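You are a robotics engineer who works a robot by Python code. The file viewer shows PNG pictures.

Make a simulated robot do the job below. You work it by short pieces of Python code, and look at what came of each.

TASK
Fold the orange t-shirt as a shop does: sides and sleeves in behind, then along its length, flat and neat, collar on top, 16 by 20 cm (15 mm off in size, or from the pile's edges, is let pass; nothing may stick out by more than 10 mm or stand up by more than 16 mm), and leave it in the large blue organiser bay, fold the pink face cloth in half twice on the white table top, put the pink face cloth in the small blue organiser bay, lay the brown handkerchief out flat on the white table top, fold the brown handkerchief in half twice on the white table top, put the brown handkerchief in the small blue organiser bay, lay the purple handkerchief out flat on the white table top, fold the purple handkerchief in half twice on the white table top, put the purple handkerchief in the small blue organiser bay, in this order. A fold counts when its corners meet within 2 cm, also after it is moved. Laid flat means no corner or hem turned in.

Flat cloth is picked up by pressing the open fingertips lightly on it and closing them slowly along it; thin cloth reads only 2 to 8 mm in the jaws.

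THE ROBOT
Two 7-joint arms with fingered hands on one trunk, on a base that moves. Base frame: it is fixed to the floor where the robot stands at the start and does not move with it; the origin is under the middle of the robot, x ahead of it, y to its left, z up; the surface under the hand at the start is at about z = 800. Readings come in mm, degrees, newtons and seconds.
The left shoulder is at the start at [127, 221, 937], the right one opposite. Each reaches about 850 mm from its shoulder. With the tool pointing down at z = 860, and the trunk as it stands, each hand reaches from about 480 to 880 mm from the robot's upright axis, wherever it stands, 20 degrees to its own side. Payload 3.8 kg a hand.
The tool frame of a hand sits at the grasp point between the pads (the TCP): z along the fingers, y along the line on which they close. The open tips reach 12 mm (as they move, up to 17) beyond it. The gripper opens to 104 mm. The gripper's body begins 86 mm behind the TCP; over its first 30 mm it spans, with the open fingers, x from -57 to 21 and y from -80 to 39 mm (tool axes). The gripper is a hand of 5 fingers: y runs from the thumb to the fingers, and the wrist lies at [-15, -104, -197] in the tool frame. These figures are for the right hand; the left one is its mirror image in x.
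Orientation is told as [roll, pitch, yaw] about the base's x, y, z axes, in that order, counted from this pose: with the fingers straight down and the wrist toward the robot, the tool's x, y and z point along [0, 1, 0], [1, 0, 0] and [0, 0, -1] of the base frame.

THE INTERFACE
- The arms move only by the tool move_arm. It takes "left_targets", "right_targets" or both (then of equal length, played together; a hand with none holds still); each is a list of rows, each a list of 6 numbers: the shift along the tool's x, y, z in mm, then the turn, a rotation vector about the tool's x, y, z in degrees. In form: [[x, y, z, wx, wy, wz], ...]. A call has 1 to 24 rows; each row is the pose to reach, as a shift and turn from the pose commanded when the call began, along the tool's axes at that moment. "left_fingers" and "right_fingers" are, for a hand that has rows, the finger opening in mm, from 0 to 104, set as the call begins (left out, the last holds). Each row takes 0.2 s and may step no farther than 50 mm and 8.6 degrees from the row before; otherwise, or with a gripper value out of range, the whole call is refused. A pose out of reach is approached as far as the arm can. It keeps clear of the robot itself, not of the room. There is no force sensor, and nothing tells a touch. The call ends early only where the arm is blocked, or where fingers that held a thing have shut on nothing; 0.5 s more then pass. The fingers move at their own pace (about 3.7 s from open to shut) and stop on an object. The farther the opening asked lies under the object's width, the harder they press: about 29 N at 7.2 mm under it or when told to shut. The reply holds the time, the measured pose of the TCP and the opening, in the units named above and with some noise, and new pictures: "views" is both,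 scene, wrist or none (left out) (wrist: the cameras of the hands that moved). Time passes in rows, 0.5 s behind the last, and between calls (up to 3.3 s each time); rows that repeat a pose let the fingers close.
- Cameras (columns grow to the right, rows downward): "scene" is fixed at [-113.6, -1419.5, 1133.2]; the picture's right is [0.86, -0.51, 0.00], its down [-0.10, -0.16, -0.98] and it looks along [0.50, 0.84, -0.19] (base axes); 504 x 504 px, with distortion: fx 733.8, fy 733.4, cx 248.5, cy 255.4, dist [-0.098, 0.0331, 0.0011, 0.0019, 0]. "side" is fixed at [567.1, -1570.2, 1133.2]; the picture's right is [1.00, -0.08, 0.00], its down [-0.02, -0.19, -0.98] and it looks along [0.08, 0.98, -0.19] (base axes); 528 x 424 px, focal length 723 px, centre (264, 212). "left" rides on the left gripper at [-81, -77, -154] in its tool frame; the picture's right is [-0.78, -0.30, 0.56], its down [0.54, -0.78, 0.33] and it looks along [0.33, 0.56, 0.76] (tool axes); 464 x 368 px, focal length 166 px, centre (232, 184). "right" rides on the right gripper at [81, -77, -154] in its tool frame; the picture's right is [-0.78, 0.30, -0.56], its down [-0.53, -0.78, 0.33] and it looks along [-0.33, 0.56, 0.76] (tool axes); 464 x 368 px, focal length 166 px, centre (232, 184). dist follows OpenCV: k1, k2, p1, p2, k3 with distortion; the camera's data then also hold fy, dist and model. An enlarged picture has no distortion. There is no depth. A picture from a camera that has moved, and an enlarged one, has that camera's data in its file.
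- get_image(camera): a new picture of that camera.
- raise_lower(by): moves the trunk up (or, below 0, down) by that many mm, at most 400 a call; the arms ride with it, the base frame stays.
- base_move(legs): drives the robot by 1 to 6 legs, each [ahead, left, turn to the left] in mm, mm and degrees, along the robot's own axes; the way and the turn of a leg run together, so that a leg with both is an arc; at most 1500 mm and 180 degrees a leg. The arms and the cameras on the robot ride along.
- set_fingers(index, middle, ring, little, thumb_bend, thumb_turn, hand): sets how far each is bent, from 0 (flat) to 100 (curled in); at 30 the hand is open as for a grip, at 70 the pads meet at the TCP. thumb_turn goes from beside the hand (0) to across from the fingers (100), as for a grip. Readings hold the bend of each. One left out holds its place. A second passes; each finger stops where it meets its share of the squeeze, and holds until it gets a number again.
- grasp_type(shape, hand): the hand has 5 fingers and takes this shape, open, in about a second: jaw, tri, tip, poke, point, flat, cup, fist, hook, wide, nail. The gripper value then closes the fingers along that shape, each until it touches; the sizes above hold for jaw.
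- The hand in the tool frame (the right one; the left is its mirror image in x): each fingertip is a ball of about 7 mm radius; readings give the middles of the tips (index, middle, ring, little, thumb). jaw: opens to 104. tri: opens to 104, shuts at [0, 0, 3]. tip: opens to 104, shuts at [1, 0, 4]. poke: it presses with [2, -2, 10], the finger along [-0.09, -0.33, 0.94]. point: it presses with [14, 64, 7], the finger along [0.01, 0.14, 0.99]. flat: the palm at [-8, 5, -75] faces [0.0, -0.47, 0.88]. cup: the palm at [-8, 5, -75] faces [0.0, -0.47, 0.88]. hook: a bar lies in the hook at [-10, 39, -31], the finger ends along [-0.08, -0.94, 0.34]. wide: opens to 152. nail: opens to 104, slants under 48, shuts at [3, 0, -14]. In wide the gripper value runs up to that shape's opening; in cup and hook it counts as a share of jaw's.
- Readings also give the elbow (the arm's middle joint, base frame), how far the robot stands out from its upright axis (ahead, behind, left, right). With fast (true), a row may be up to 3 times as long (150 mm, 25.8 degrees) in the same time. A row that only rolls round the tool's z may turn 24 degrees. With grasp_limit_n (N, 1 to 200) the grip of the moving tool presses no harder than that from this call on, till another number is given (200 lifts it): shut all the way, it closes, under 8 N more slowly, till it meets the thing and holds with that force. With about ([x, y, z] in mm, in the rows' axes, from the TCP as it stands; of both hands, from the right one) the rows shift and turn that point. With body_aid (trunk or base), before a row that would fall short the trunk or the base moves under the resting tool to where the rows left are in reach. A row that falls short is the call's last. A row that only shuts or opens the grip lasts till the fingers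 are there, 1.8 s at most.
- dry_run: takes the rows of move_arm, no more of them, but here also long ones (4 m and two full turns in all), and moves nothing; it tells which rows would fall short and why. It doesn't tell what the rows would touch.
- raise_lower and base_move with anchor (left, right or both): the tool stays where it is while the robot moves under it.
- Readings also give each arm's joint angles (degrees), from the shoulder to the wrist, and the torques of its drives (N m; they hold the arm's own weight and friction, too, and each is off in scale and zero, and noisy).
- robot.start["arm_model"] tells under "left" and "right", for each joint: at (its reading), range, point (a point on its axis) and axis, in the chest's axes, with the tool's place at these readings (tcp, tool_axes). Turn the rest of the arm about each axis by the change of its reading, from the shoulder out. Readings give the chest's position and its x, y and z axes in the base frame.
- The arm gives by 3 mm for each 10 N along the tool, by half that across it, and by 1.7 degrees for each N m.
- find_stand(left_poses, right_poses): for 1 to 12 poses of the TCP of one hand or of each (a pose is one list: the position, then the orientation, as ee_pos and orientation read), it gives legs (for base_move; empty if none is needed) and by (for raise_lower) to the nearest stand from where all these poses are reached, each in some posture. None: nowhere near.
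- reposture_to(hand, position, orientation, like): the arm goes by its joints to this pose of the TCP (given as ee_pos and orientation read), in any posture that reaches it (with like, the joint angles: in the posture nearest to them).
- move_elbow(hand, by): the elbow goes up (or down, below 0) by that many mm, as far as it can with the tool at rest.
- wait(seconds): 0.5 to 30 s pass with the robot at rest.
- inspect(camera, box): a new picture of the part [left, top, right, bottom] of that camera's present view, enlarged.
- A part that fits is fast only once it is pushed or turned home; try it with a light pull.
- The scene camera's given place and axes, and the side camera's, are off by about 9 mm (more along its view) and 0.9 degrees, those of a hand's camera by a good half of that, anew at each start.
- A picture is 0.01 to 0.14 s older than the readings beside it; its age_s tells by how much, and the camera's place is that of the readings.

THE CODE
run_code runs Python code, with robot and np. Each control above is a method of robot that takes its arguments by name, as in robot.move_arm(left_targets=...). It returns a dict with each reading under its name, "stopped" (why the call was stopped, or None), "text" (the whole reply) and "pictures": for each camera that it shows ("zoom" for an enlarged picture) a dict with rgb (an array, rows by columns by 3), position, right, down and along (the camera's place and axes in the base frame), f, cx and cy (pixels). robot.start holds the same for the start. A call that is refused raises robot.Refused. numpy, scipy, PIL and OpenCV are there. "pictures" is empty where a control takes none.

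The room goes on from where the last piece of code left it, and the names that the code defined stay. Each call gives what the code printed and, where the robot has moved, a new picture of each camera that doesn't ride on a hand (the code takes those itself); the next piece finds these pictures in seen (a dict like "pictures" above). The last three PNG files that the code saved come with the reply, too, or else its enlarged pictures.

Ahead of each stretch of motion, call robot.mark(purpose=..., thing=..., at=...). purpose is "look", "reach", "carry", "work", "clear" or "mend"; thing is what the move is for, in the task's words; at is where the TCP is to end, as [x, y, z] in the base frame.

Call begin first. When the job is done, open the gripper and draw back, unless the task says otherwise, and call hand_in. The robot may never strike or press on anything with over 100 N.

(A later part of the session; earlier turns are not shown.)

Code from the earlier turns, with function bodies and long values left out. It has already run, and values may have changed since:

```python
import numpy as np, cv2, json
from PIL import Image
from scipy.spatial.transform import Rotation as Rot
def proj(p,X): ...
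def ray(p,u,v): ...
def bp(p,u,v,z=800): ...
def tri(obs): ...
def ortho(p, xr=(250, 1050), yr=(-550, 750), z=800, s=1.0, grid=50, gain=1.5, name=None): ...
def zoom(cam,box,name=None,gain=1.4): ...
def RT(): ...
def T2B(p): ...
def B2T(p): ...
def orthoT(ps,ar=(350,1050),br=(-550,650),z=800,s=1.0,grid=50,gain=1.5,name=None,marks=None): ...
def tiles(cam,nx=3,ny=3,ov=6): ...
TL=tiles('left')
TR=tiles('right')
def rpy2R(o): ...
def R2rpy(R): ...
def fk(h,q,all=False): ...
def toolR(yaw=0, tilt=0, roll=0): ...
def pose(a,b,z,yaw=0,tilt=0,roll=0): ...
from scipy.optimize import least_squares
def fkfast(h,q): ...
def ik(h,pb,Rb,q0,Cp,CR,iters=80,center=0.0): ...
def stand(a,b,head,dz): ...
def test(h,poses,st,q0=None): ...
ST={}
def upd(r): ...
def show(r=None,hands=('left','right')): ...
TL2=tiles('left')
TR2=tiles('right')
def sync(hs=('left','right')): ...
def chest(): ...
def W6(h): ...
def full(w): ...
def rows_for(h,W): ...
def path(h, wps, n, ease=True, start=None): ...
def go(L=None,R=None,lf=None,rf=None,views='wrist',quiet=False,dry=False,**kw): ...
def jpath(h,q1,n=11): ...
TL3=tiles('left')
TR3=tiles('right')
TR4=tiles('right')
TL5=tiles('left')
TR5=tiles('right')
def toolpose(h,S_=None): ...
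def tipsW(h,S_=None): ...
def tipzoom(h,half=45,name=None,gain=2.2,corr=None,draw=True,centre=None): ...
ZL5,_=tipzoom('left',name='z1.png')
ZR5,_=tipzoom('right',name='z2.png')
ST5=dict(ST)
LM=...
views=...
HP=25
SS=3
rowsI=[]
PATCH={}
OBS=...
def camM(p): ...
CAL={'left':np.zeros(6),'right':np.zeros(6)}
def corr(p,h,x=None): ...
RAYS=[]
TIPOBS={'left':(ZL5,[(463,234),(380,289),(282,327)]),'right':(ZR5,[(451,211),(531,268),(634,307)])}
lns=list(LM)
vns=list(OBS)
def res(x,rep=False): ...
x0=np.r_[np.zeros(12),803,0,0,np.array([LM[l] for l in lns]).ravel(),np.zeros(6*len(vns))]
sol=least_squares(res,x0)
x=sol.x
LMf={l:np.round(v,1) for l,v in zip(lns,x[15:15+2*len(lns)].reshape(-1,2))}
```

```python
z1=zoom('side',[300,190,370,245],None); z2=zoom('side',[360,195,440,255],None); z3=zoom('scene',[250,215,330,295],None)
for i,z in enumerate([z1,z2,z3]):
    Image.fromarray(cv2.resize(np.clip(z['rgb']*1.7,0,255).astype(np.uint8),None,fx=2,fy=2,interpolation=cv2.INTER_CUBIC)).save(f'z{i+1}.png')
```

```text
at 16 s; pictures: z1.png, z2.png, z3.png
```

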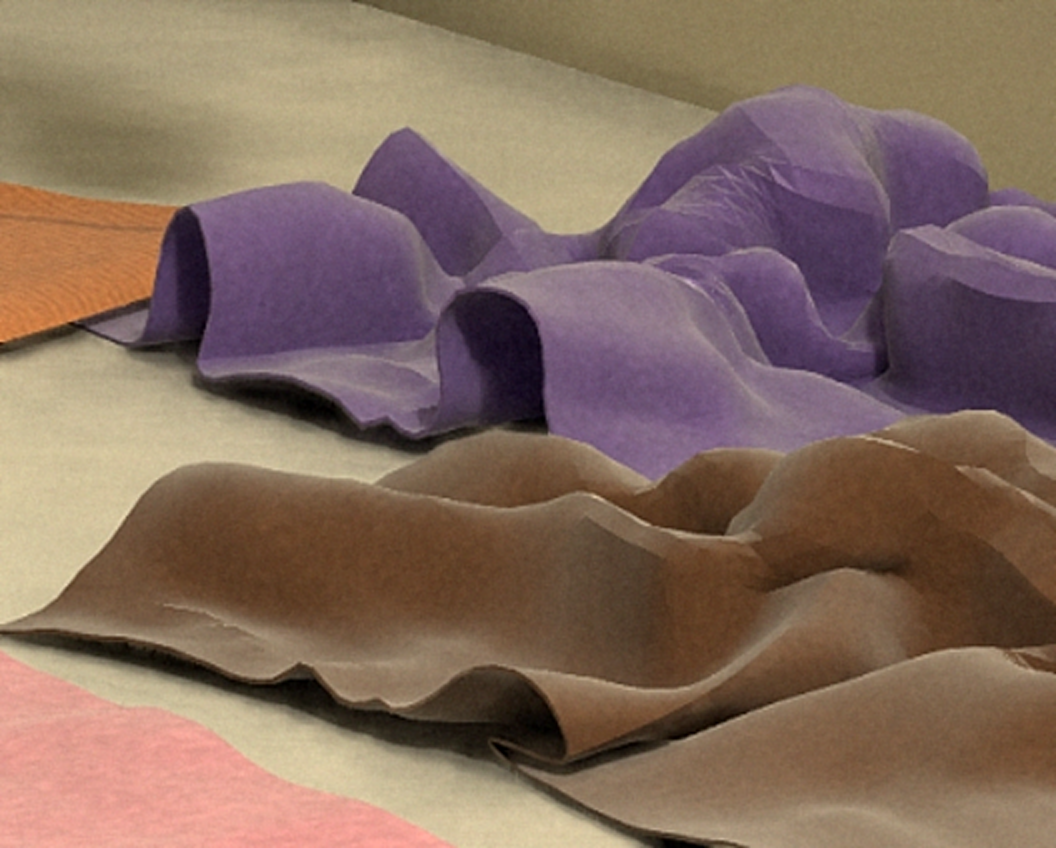

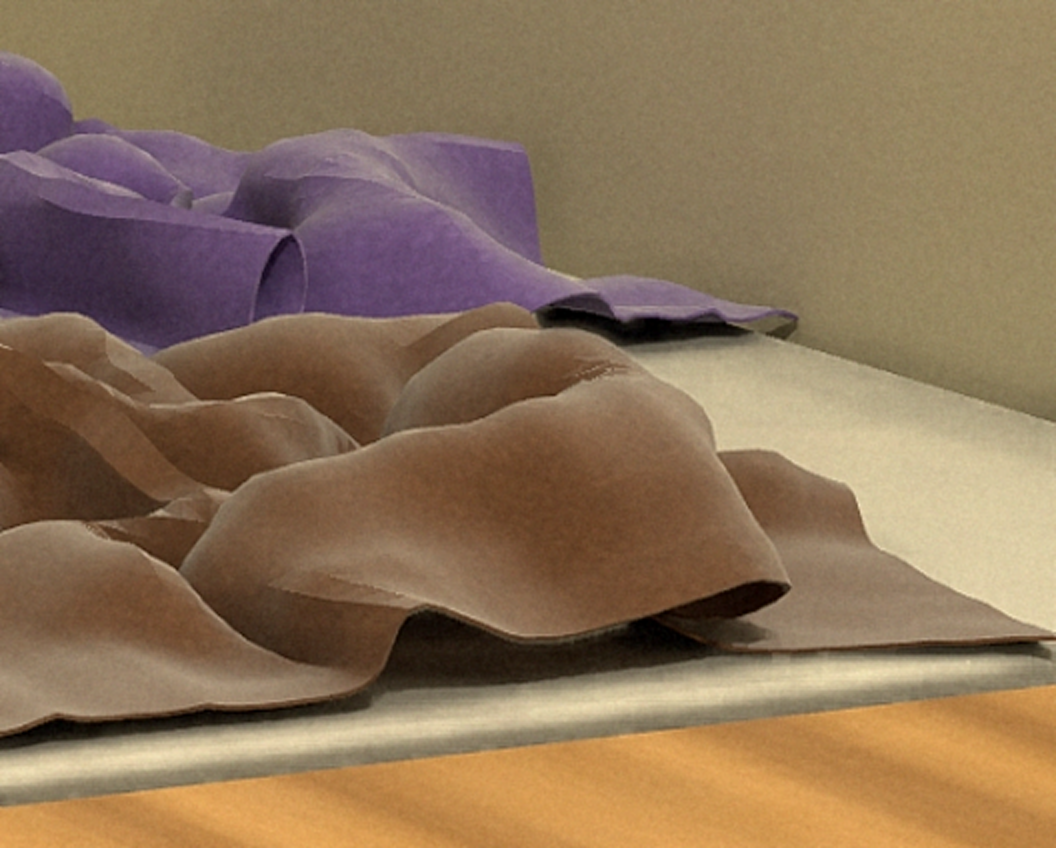

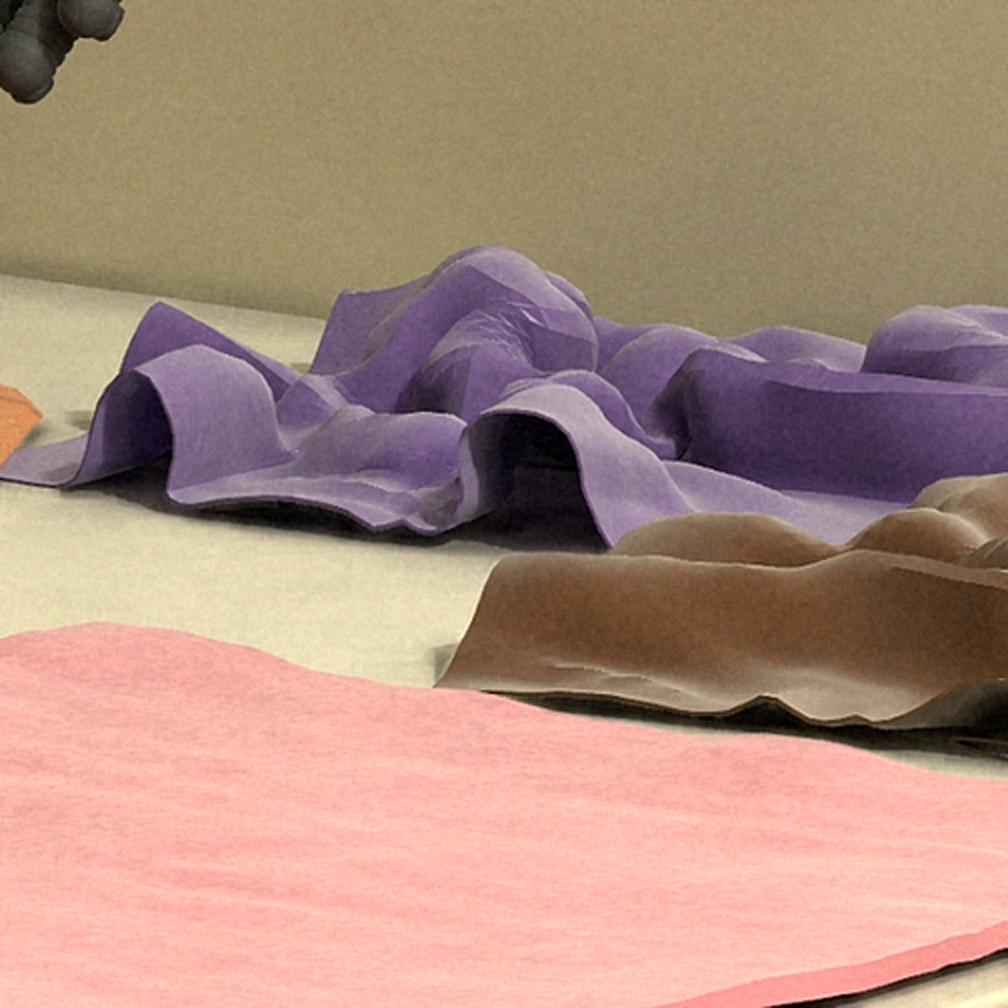

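```python
def ctiles(h,nx=3,ny=3): return [corr(p,h) for p in tiles(h,nx,ny)]
cl=[corr(p,'left') for p in TL5]; cr=[corr(p,'right') for p in TR5]
a=orthoT(cl,ar=(690,830),br=(130,270),s=4,z=802,grid=10,gain=2); b=orthoT(cr,ar=(760,900),br=(-130,10),s=4,z=802,grid=10)
Image.fromarray(np.hstack([a,b])).save('o.png')
Lw=[[747,192,813,2],[730,192,813,2],[715,191,838,2,20],[680,190,830,2,50]]
Rw=[[822,-62,813,2],[805,-62,813,2],[715,-65,900,2,20],[615,-68,830,2,50]]
r=go(Lw,Rw,dry=True)
```

```text
every row is in reach
left fingertips at the last pose, as now bent (base frame): [[600.0, 401.0, 845.0], [594.0, 417.0, 845.0], [586.0, 431.0, 848.0], [573.0, 443.0, 857.0], [568.0, 395.0, 808.0]]
right fingertips at the last pose, as now bent (base frame): [[619.0, 148.0, 846.0], [625.0, 132.0, 846.0], [628.0, 116.0, 849.0], [627.0, 99.0, 858.0], [591.0, 131.0, 809.0]]
at 16 s; pictures: scene, side, o.png
```

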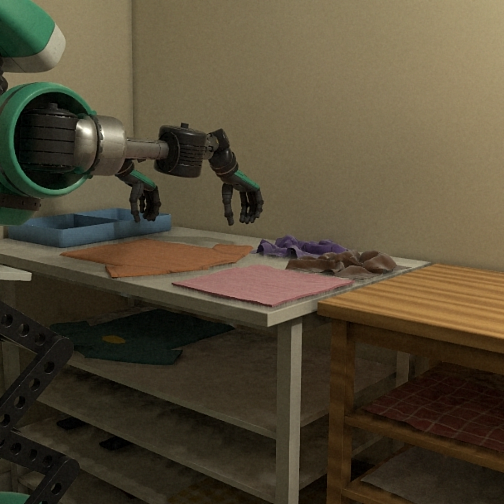

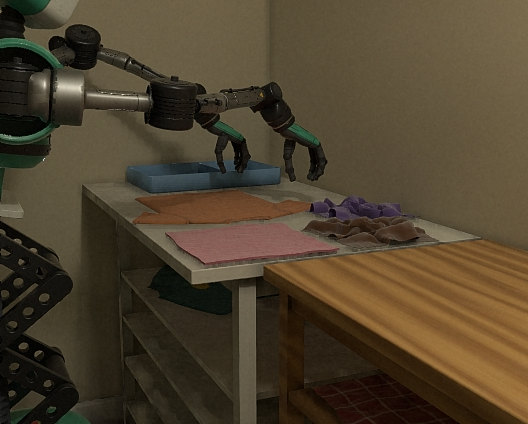

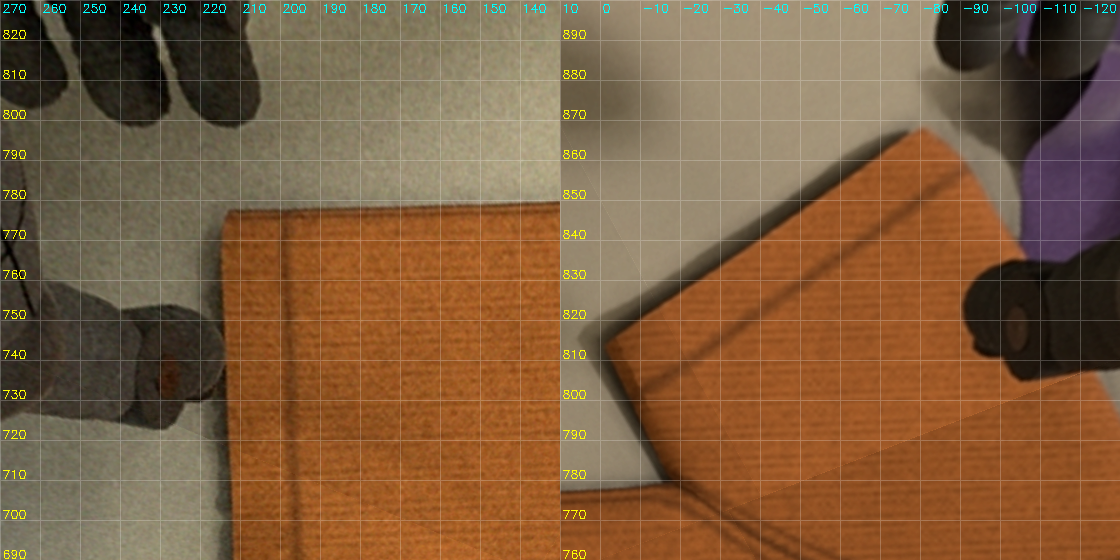

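```python
robot.mark(purpose='reach',thing='orange t-shirt',at=list(T2B([749,194,813])))
r=go(path('left',[[749,194,818,2]],6),path('right',[[822,-64,818,2]],6))
def tz2(name='z.png',half=40,draw=False):
    a=tipzoom('left',half,corr=corr,draw=draw)[1]; b=tipzoom('right',half,corr=corr,draw=draw)[1]
    im=np.hstack([a,b]); Image.fromarray(cv2.resize(im,None,fx=0.75,fy=0.75,interpolation=cv2.INTER_AREA)).save(name)
tz2('z1.png',draw=True)
z=zoom('side',[205,165,325,235],'z2.png',1.7)
```

```text
t 17.7 base [88.2, 0.5, 18.4] chest [115.4, 11.3, 1104.7] 11.5
left T [748.7 193.4 818.5] rpyT [ 0.1 -0.3  1.9] w 34.9 q [-57, 143, 43, 86, 74, -36, 65] elb [ 390.  351. 1169.]
right T [821.5 -63.8 817.6] rpyT [-0.1  0.1  1.9] w 33.1 q [90, 7, -82, 44, 53, -57, 43] elb [ 439. -255. 1042.]
    left meas-cmd [-0.3 -0.6  0.5] tips [[-6.0, 24.0, 4.2], [10.6, 23.4, 3.9], [27.1, 25.2, -0.4], [0.3, -25.4, 3.5]] tq [9.8, 1.56, 7.35, -2.08, -0.19, 0.2, 0.01]
    right meas-cmd [-0.5  0.2 -0.4] tips [[6.3, 24.8, 4.3], [-10.8, 24.1, 3.4], [-27.3, 25.9, -0.1], [0.0, -25.8, 2.4]] tq [16.45, 0.68, 7.07, 2.93, -0.51, 0.62, 0.11]
at 18 s; pictures: scene, side, z1.png, z2.png
```

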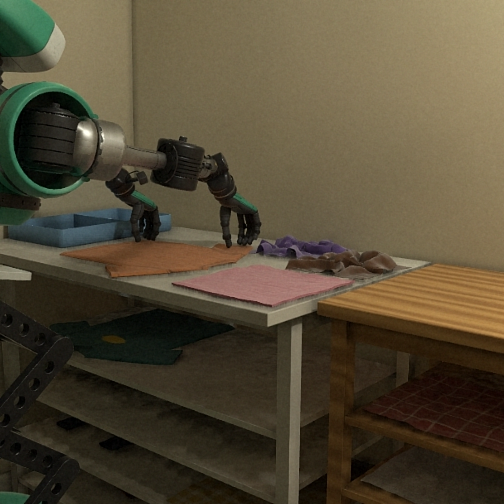

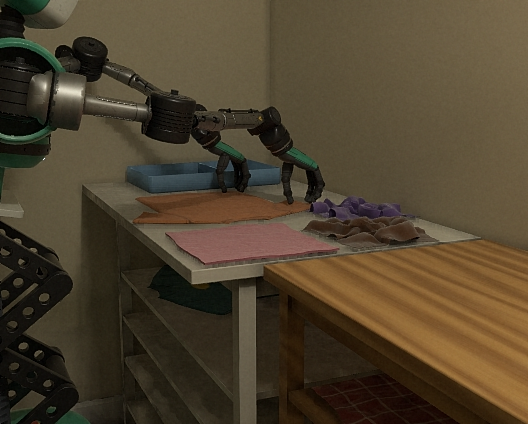

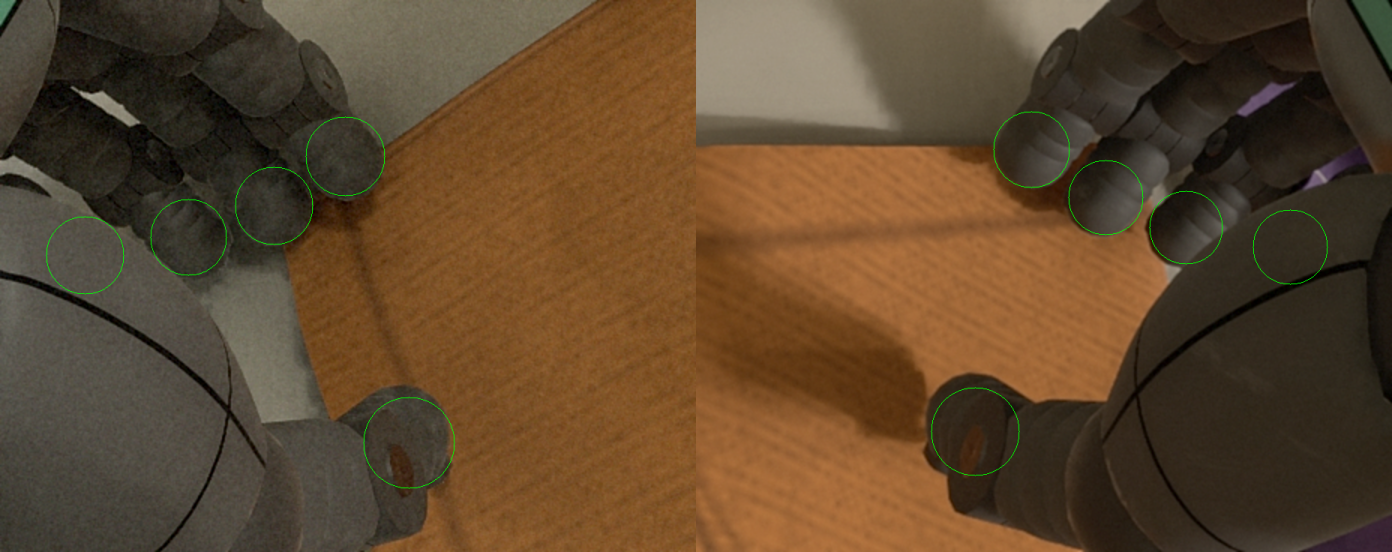

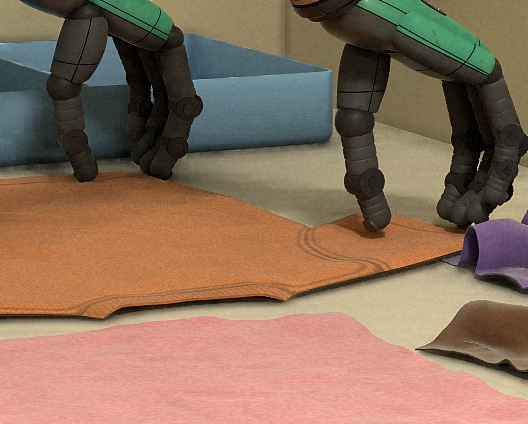

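```python
r=go(path('left',[[747,193,815,2,0.7]],2),path('right',[[820,-64,812.5,2,1.8]],2))
tz2('z1.png')
z=zoom('side',[205,165,325,235],'z2.png',1.7)
```

```text
t 18.6 base [88.2, 0.5, 18.4] chest [114.9, 11.2, 1104.7] 11.4
left T [746.8 192.6 818.2] rpyT [-0.1 -0.7  1.9] w 33.8 q [-56, 143, 43, 86, 72, -35, 66] elb [ 390.  352. 1169.]
right T [819.3 -63.8 812.1] rpyT [ 0.1 -1.5  1.9] w 33.1 q [89, 8, -82, 48, 50, -56, 46] elb [ 438. -264. 1037.]
    left meas-cmd [-0.2 -0.4  3.2] tips [[-6.0, 24.0, 4.2], [10.8, 25.4, 4.1], [27.1, 25.2, -0.4], [1.1, -22.8, 3.0]] tq [8.2, 2.03, 5.02, -0.77, 0.08, 0.05, 0.06]
    right meas-cmd [-0.7  0.2 -0.4] tips [[6.3, 24.8, 4.3], [-10.8, 24.1, 3.4], [-27.3, 25.9, -0.1], [0.0, -25.8, 2.4]] tq [16.6, 1.36, 7.51, 2.1, -0.33, 0.56, -0.06]
at 19 s; pictures: scene, side, z1.png, z2.png
```

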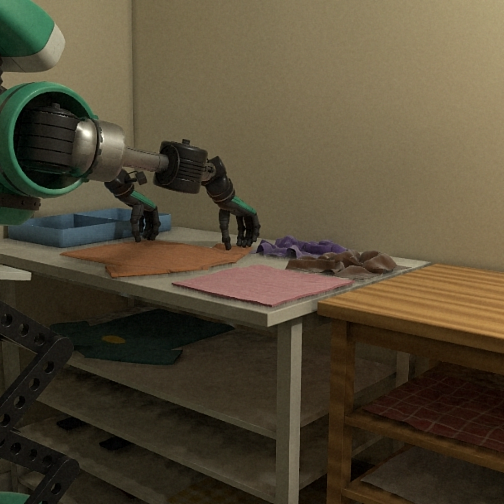

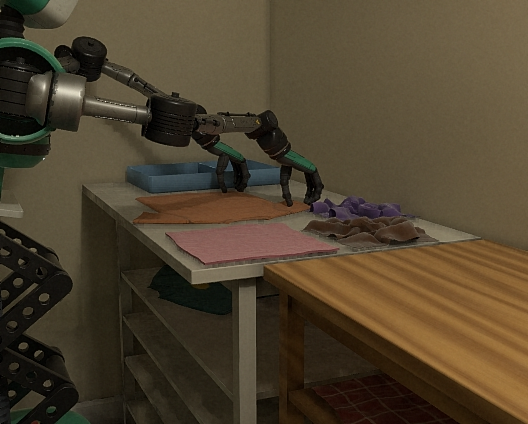

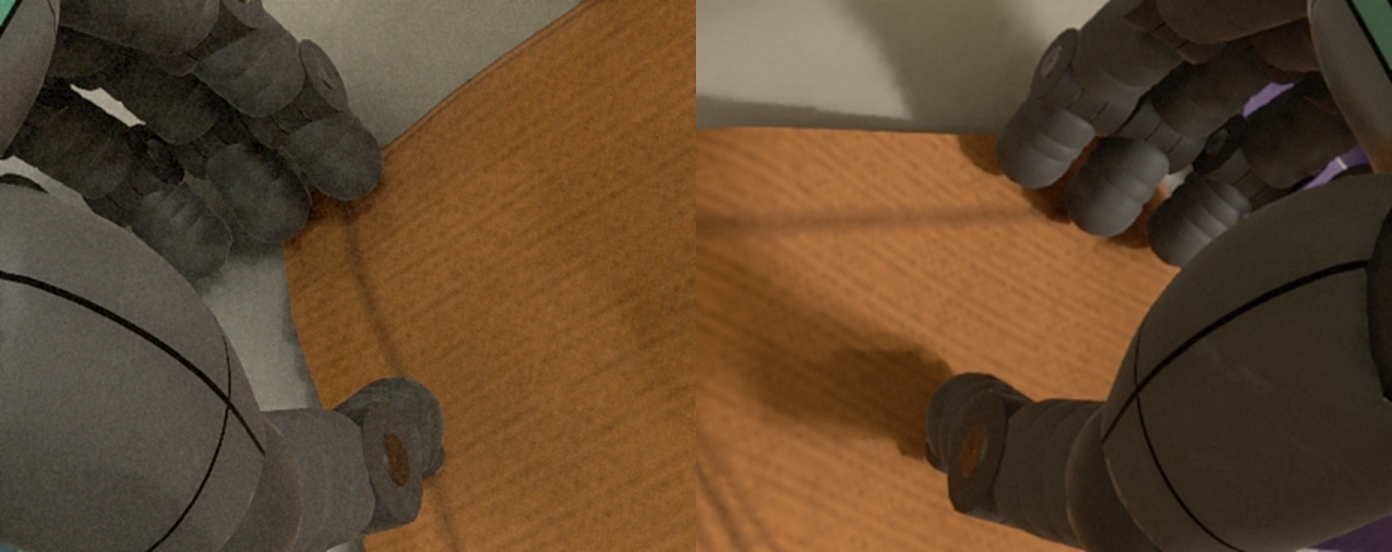

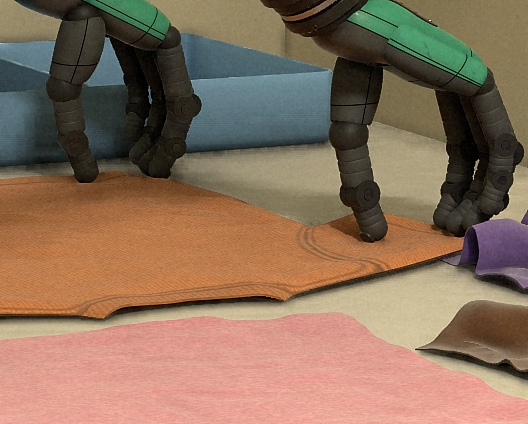

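```python
robot.mark(purpose='work',thing='orange t-shirt',at=list(T2B([732,193,816])))
def lin(w0,w1,n,hold=0):
    w0=full(w0);w1=full(w1); return [w0+(w1-w0)*min(1,(i+1)/n) for i in range(n+hold)]
Lp=lin([747,193,816.3,2,0.7],[732,192.5,816.3,2,0.7],6,2); Rp=lin([820,-64,810,2,1.8],[805,-64.5,810,2,1.8],6,2)
r=go(Lp,Rp,lf=0,rf=0)
tz2('z1.png')
z=zoom('side',[205,165,325,235],'z2.png',1.7)
```

```text
t 20.7 base [88.2, 0.5, 18.4] chest [114.9, 11.0, 1103.5] 11.5
left T [732.1 191.3 818.6] rpyT [-0.1 -0.8  1.9] w 0.0 q [-55, 141, 42, 91, 69, -36, 70] elb [ 382.  361. 1172.]
right T [804.5 -65.3 811.2] rpyT [-0.2 -1.9  1.8] w 0.0 q [90, 12, -86, 56, 50, -58, 51] elb [ 436. -284. 1038.]
    left meas-cmd [ 0.1 -1.2  2.3] tips [[-8.0, 3.4, 3.9], [11.0, 3.7, 4.1], [27.0, -0.4, 1.2], [0.3, -11.2, 2.5]] tq [8.17, 1.37, 5.44, -1.35, -0.01, -0.05, -0.05]
    right meas-cmd [-0.5 -0.8  1.2] tips [[7.5, 5.2, 4.5], [-9.0, 3.1, 3.1], [-27.2, -0.8, 0.8], [0.1, -7.0, 3.7]] tq [14.37, 1.79, 7.6, 1.46, -0.37, 0.3, 0.04]
at 21 s; pictures: scene, side, z1.png, z2.png
```

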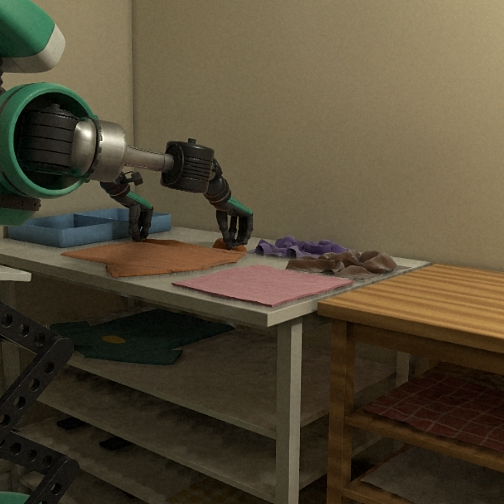

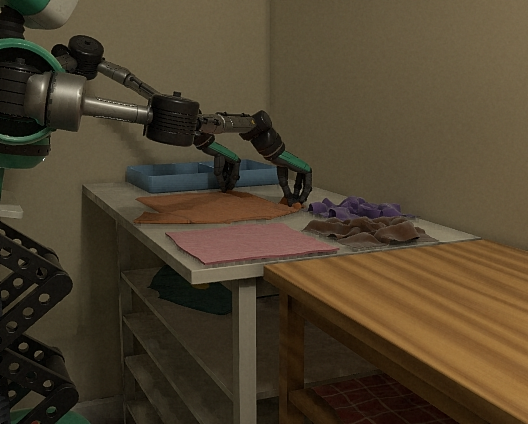

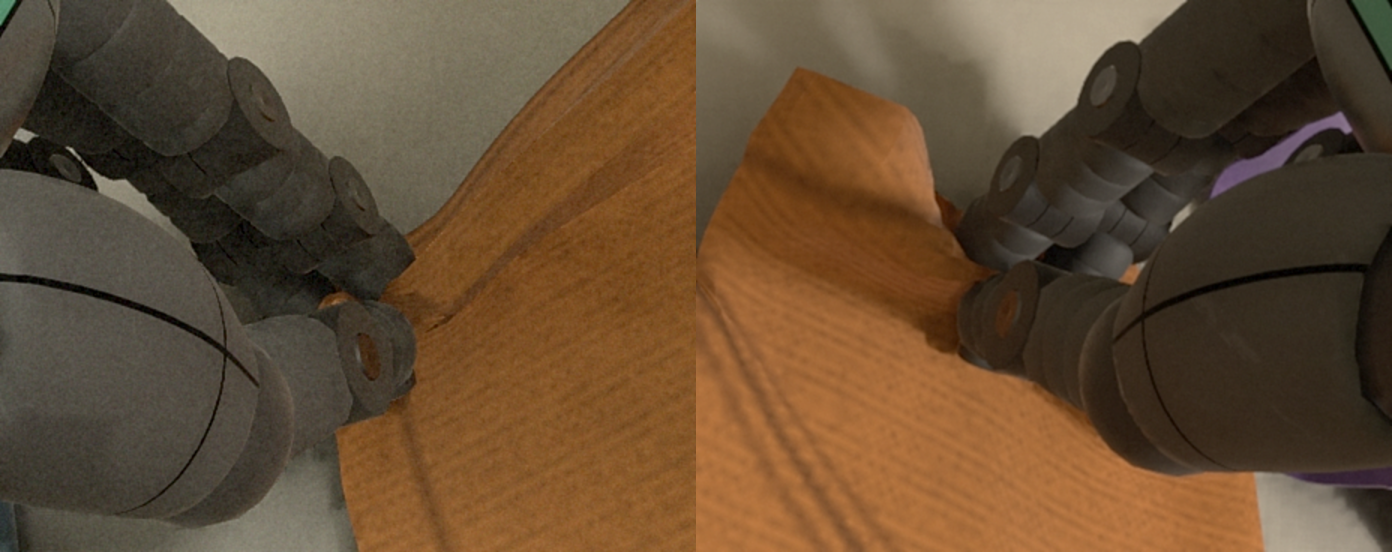

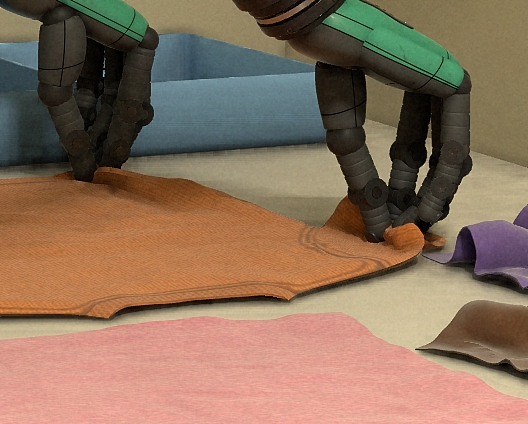

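```python
def big(cam,box,name=None,gain=1.7,k=1.6):
    z=zoom(cam,box); im=cv2.resize(np.clip(z['rgb']*gain,0,255).astype(np.uint8),None,fx=k,fy=k,interpolation=cv2.INTER_CUBIC)
    if name: Image.fromarray(im).save(name)
    return z,im
def fixedzoom(cam,Tp,half=30,name=None,k=1.4):
    p=robot.start['pictures'][cam]; c=proj(p,T2B(Tp)); H,W=p['rgb'].shape[:2]; hw=half*W/H
    return big(cam,[int(max(0,c[0]-hw)),int(max(0,c[1]-half)),int(min(W,c[0]+hw)),int(min(H,c[1]+half))],name,k=k)
a=fixedzoom('side',[732,192,815],20)[1]; b=fixedzoom('side',[805,-64,815],20)[1]; Image.fromarray(np.hstack([a,b])).save('z1.png')
a=fixedzoom('scene',[732,192,815],22)[1]; b=fixedzoom('scene',[805,-64,815],22)[1]; Image.fromarray(np.hstack([a,b])).save('z2.png')
tz2('z3.png',half=20)
print(ST['left_bend'],ST['right_bend'])
```

```text
[70.0, 71.0, 72.0, 72.0, 69.0, 100.0] [68.0, 71.0, 72.0, 72.0, 70.0, 100.0]
at 21 s; pictures: z1.png, z2.png, z3.png
```

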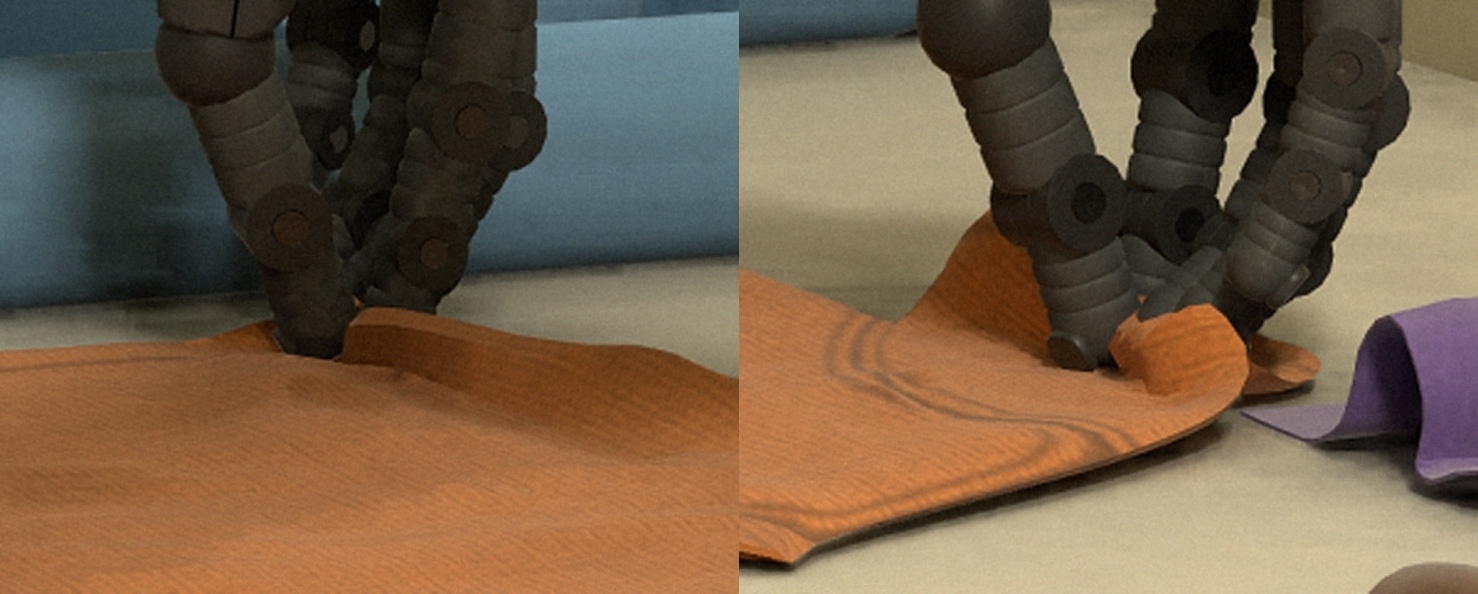

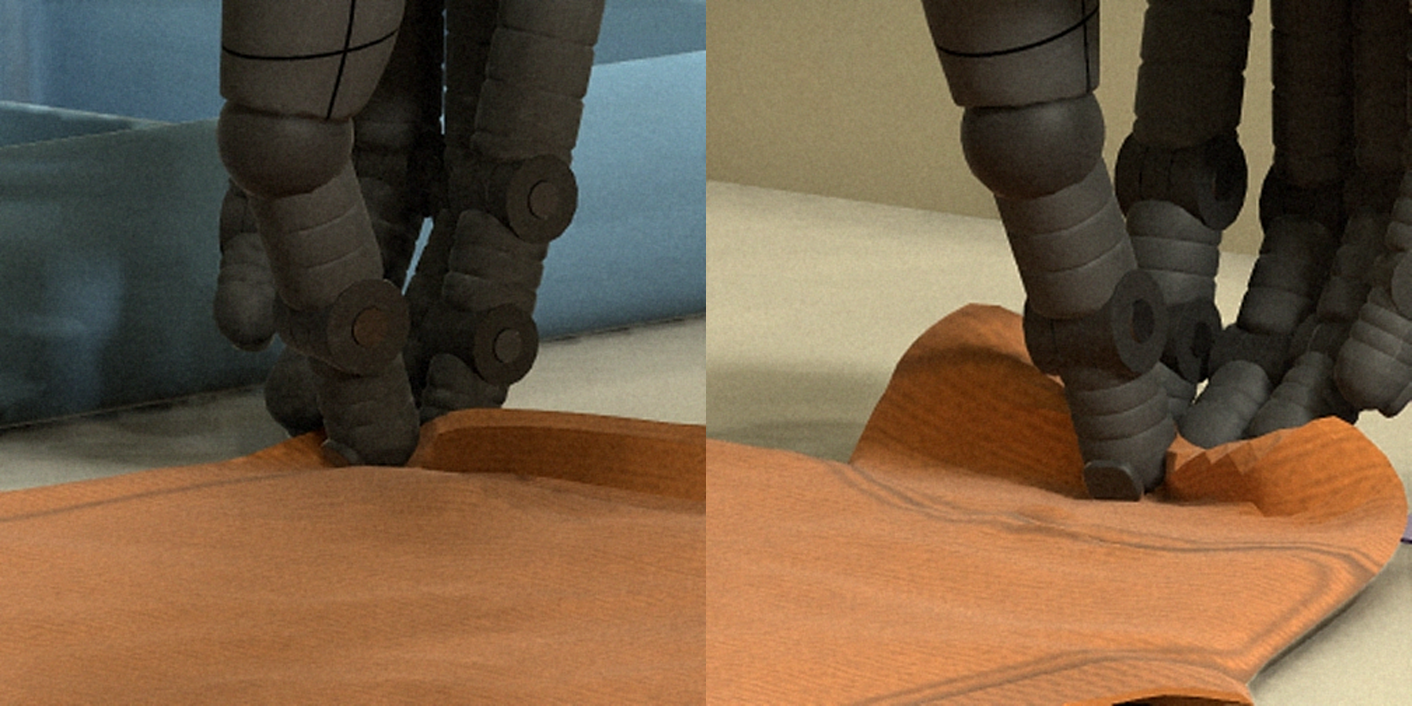

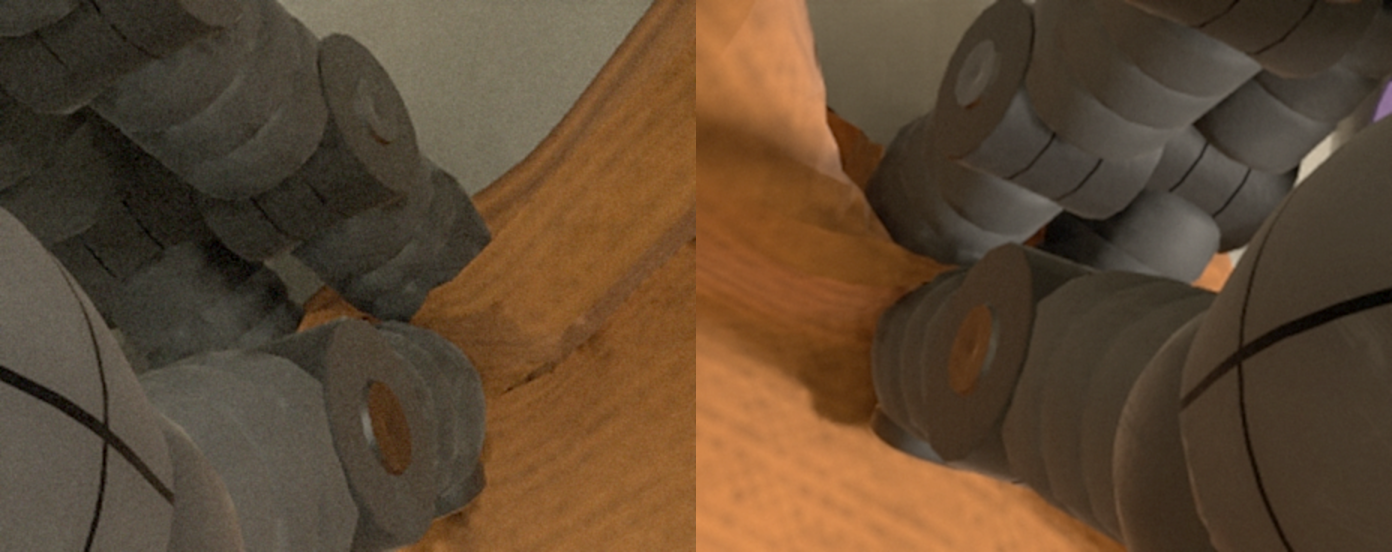

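```python
robot.mark(purpose='work',thing='orange t-shirt',at=list(T2B([615,-68,830])))
r=go(path('left',[[724,192,838,2,8]],5),path('right',[[778,-65,858,2,8]],5))
a=fixedzoom('side',[724,192,825],28)[1]; b=fixedzoom('side',[778,-64,835],28)[1]; Image.fromarray(np.hstack([a,b])).save('z1.png')
a=fixedzoom('scene',[724,192,825],30)[1]; b=fixedzoom('scene',[778,-64,835],30)[1]; Image.fromarray(np.hstack([a,b])).save('z2.png')
tz2('z3.png',half=60)
```

```text
t 22.4 base [88.2, 0.5, 18.4] chest [115.8, 11.7, 1103.5] 11.6
left T [723.7 191.4 837.2] rpyT [-0.2 -8.   2. ] w 0.0 q [-52, 136, 42, 100, 52, -39, 84] elb [ 365.  382. 1175.]
right T [777.6 -65.4 858.4] rpyT [-0.1 -8.   1.7] w 0.0 q [92, 22, -85, 76, 42, -63, 62] elb [ 429. -330. 1050.]
    left meas-cmd [-0.3 -0.6 -0.8] tips [[-6.0, 3.6, 4.5], [7.3, 1.2, 2.6], [27.0, -0.4, 1.2], [-1.1, -9.2, 3.3]] tq [9.86, 1.82, 8.69, -2.07, -0.74, 0.13, -0.02]
    right meas-cmd [-0.4 -0.4  0.4] tips [[7.5, 5.2, 4.5], [-9.0, 3.1, 3.1], [-27.2, -0.8, 0.8], [0.1, -7.0, 3.7]] tq [14.69, 1.23, 10.06, 1.14, -0.71, 0.48, -0.07]
at 23 s; pictures: scene, side, z1.png, z2.png, z3.png
```

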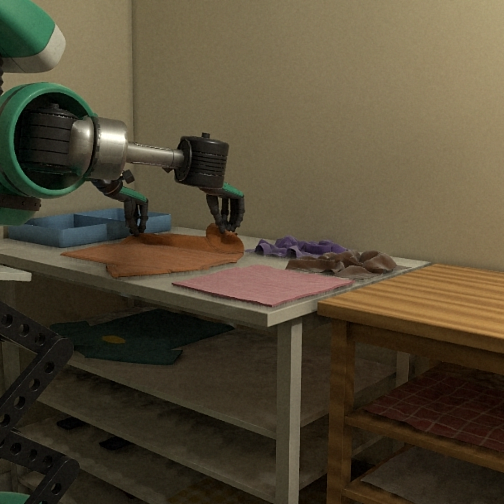

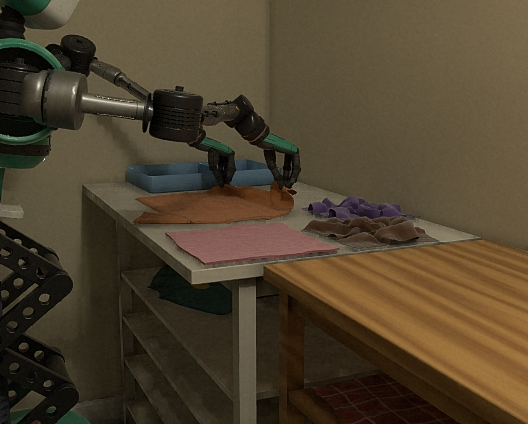

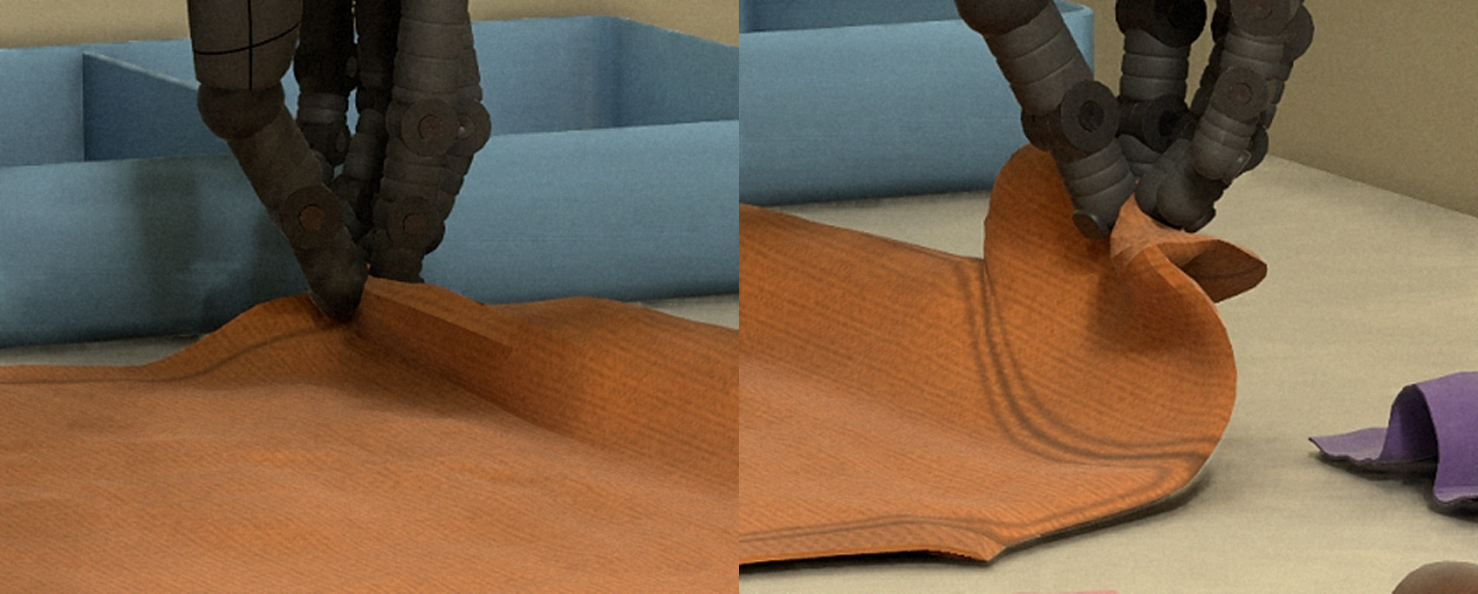

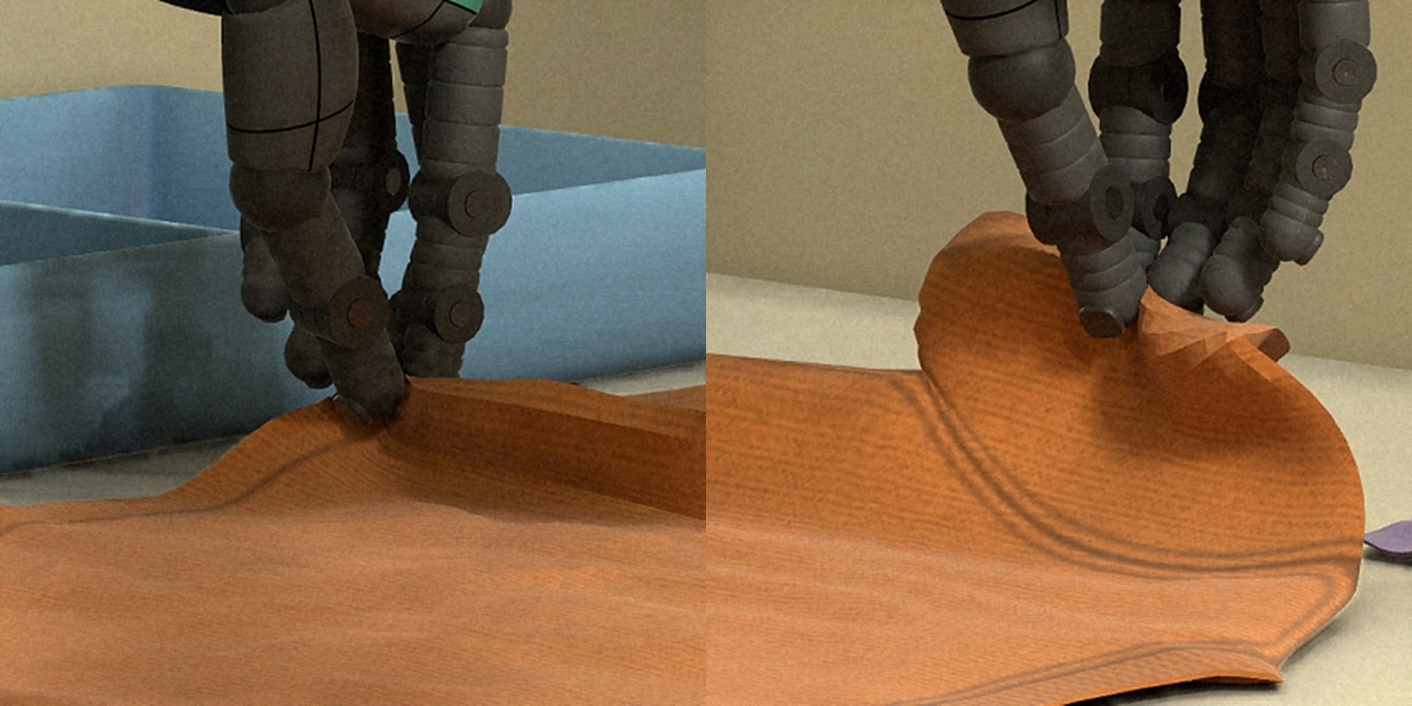

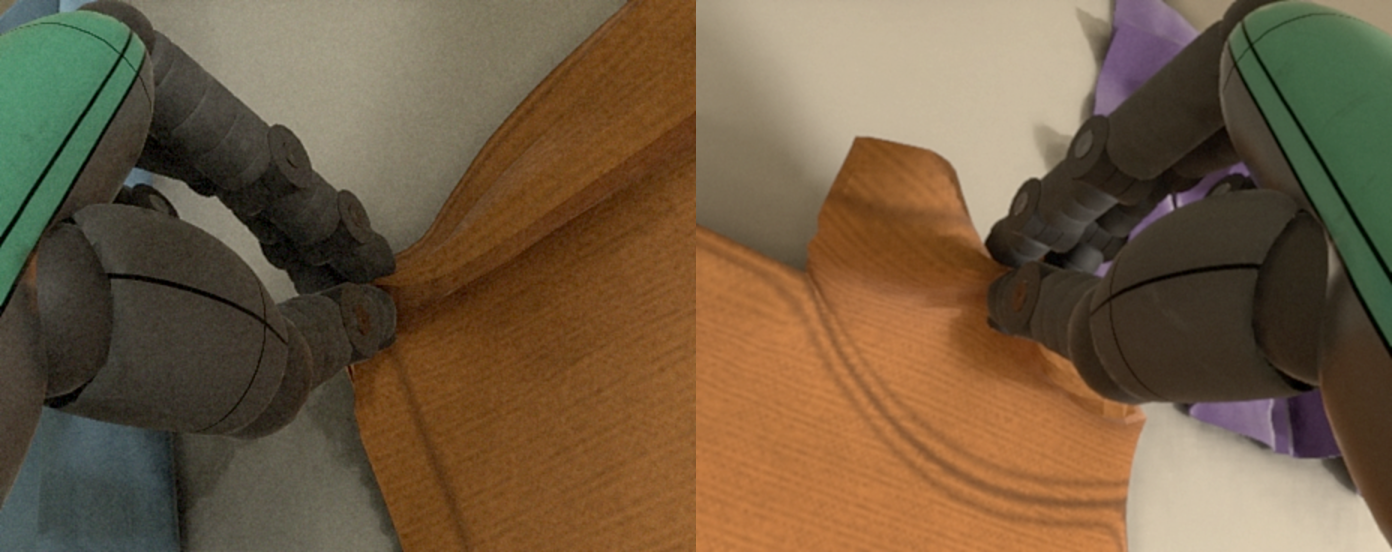

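```python
r=go(path('left',[[710,191.5,846,2,22],[692,191,841,2,40]],10),path('right',[[718,-67.5,890,2,22],[652,-69.5,862,2,40]],10))
def look(pl,pr,half=30,hh=70):
    a=fixedzoom('side',pl,half)[1]; b=fixedzoom('side',pr,half)[1]; Image.fromarray(np.hstack([a,b])).save('z1.png')
    a=fixedzoom('scene',pl,half+2)[1]; b=fixedzoom('scene',pr,half+2)[1]; Image.fromarray(np.hstack([a,b])).save('z2.png')
    tz2('z3.png',half=hh)
look([700,192,825],[680,-64,835],32,90)
```

```text
t 25.0 base [88.1, 0.4, 18.4] chest [115.1, 11.1, 1104.4] 11.5
left T [690.4 190.4 839.7] rpyT [  0.1 -39.9   1.6] w 0.0 q [-58, 130, 34, 118, -13, -63, 130] elb [ 352.  404. 1145.]
right T [651.2 -69.1 861.6] rpyT [  0.  -39.8   2.1] w 0.0 q [82, 38, -97, 119, -11, -79, 97] elb [ 381. -408. 1010.]
    left meas-cmd [-1.6 -0.6 -1.3] tips [[-6.0, 3.6, 4.5], [7.3, 1.2, 2.6], [27.0, -0.4, 1.2], [-1.1, -9.2, 3.3]] tq [8.68, 1.26, 7.6, -0.51, -1.22, -0.62, -0.02]
    right meas-cmd [-0.8  0.4 -0.4] tips [[7.5, 5.2, 4.5], [-9.0, 3.1, 3.1], [-27.2, -0.8, 0.8], [0.7, -6.2, 4.2]] tq [11.74, 2.11, 9.24, 3.19, -1.5, -0.21, 0.01]
at 25 s; pictures: scene, side, z1.png, z2.png, z3.png
```

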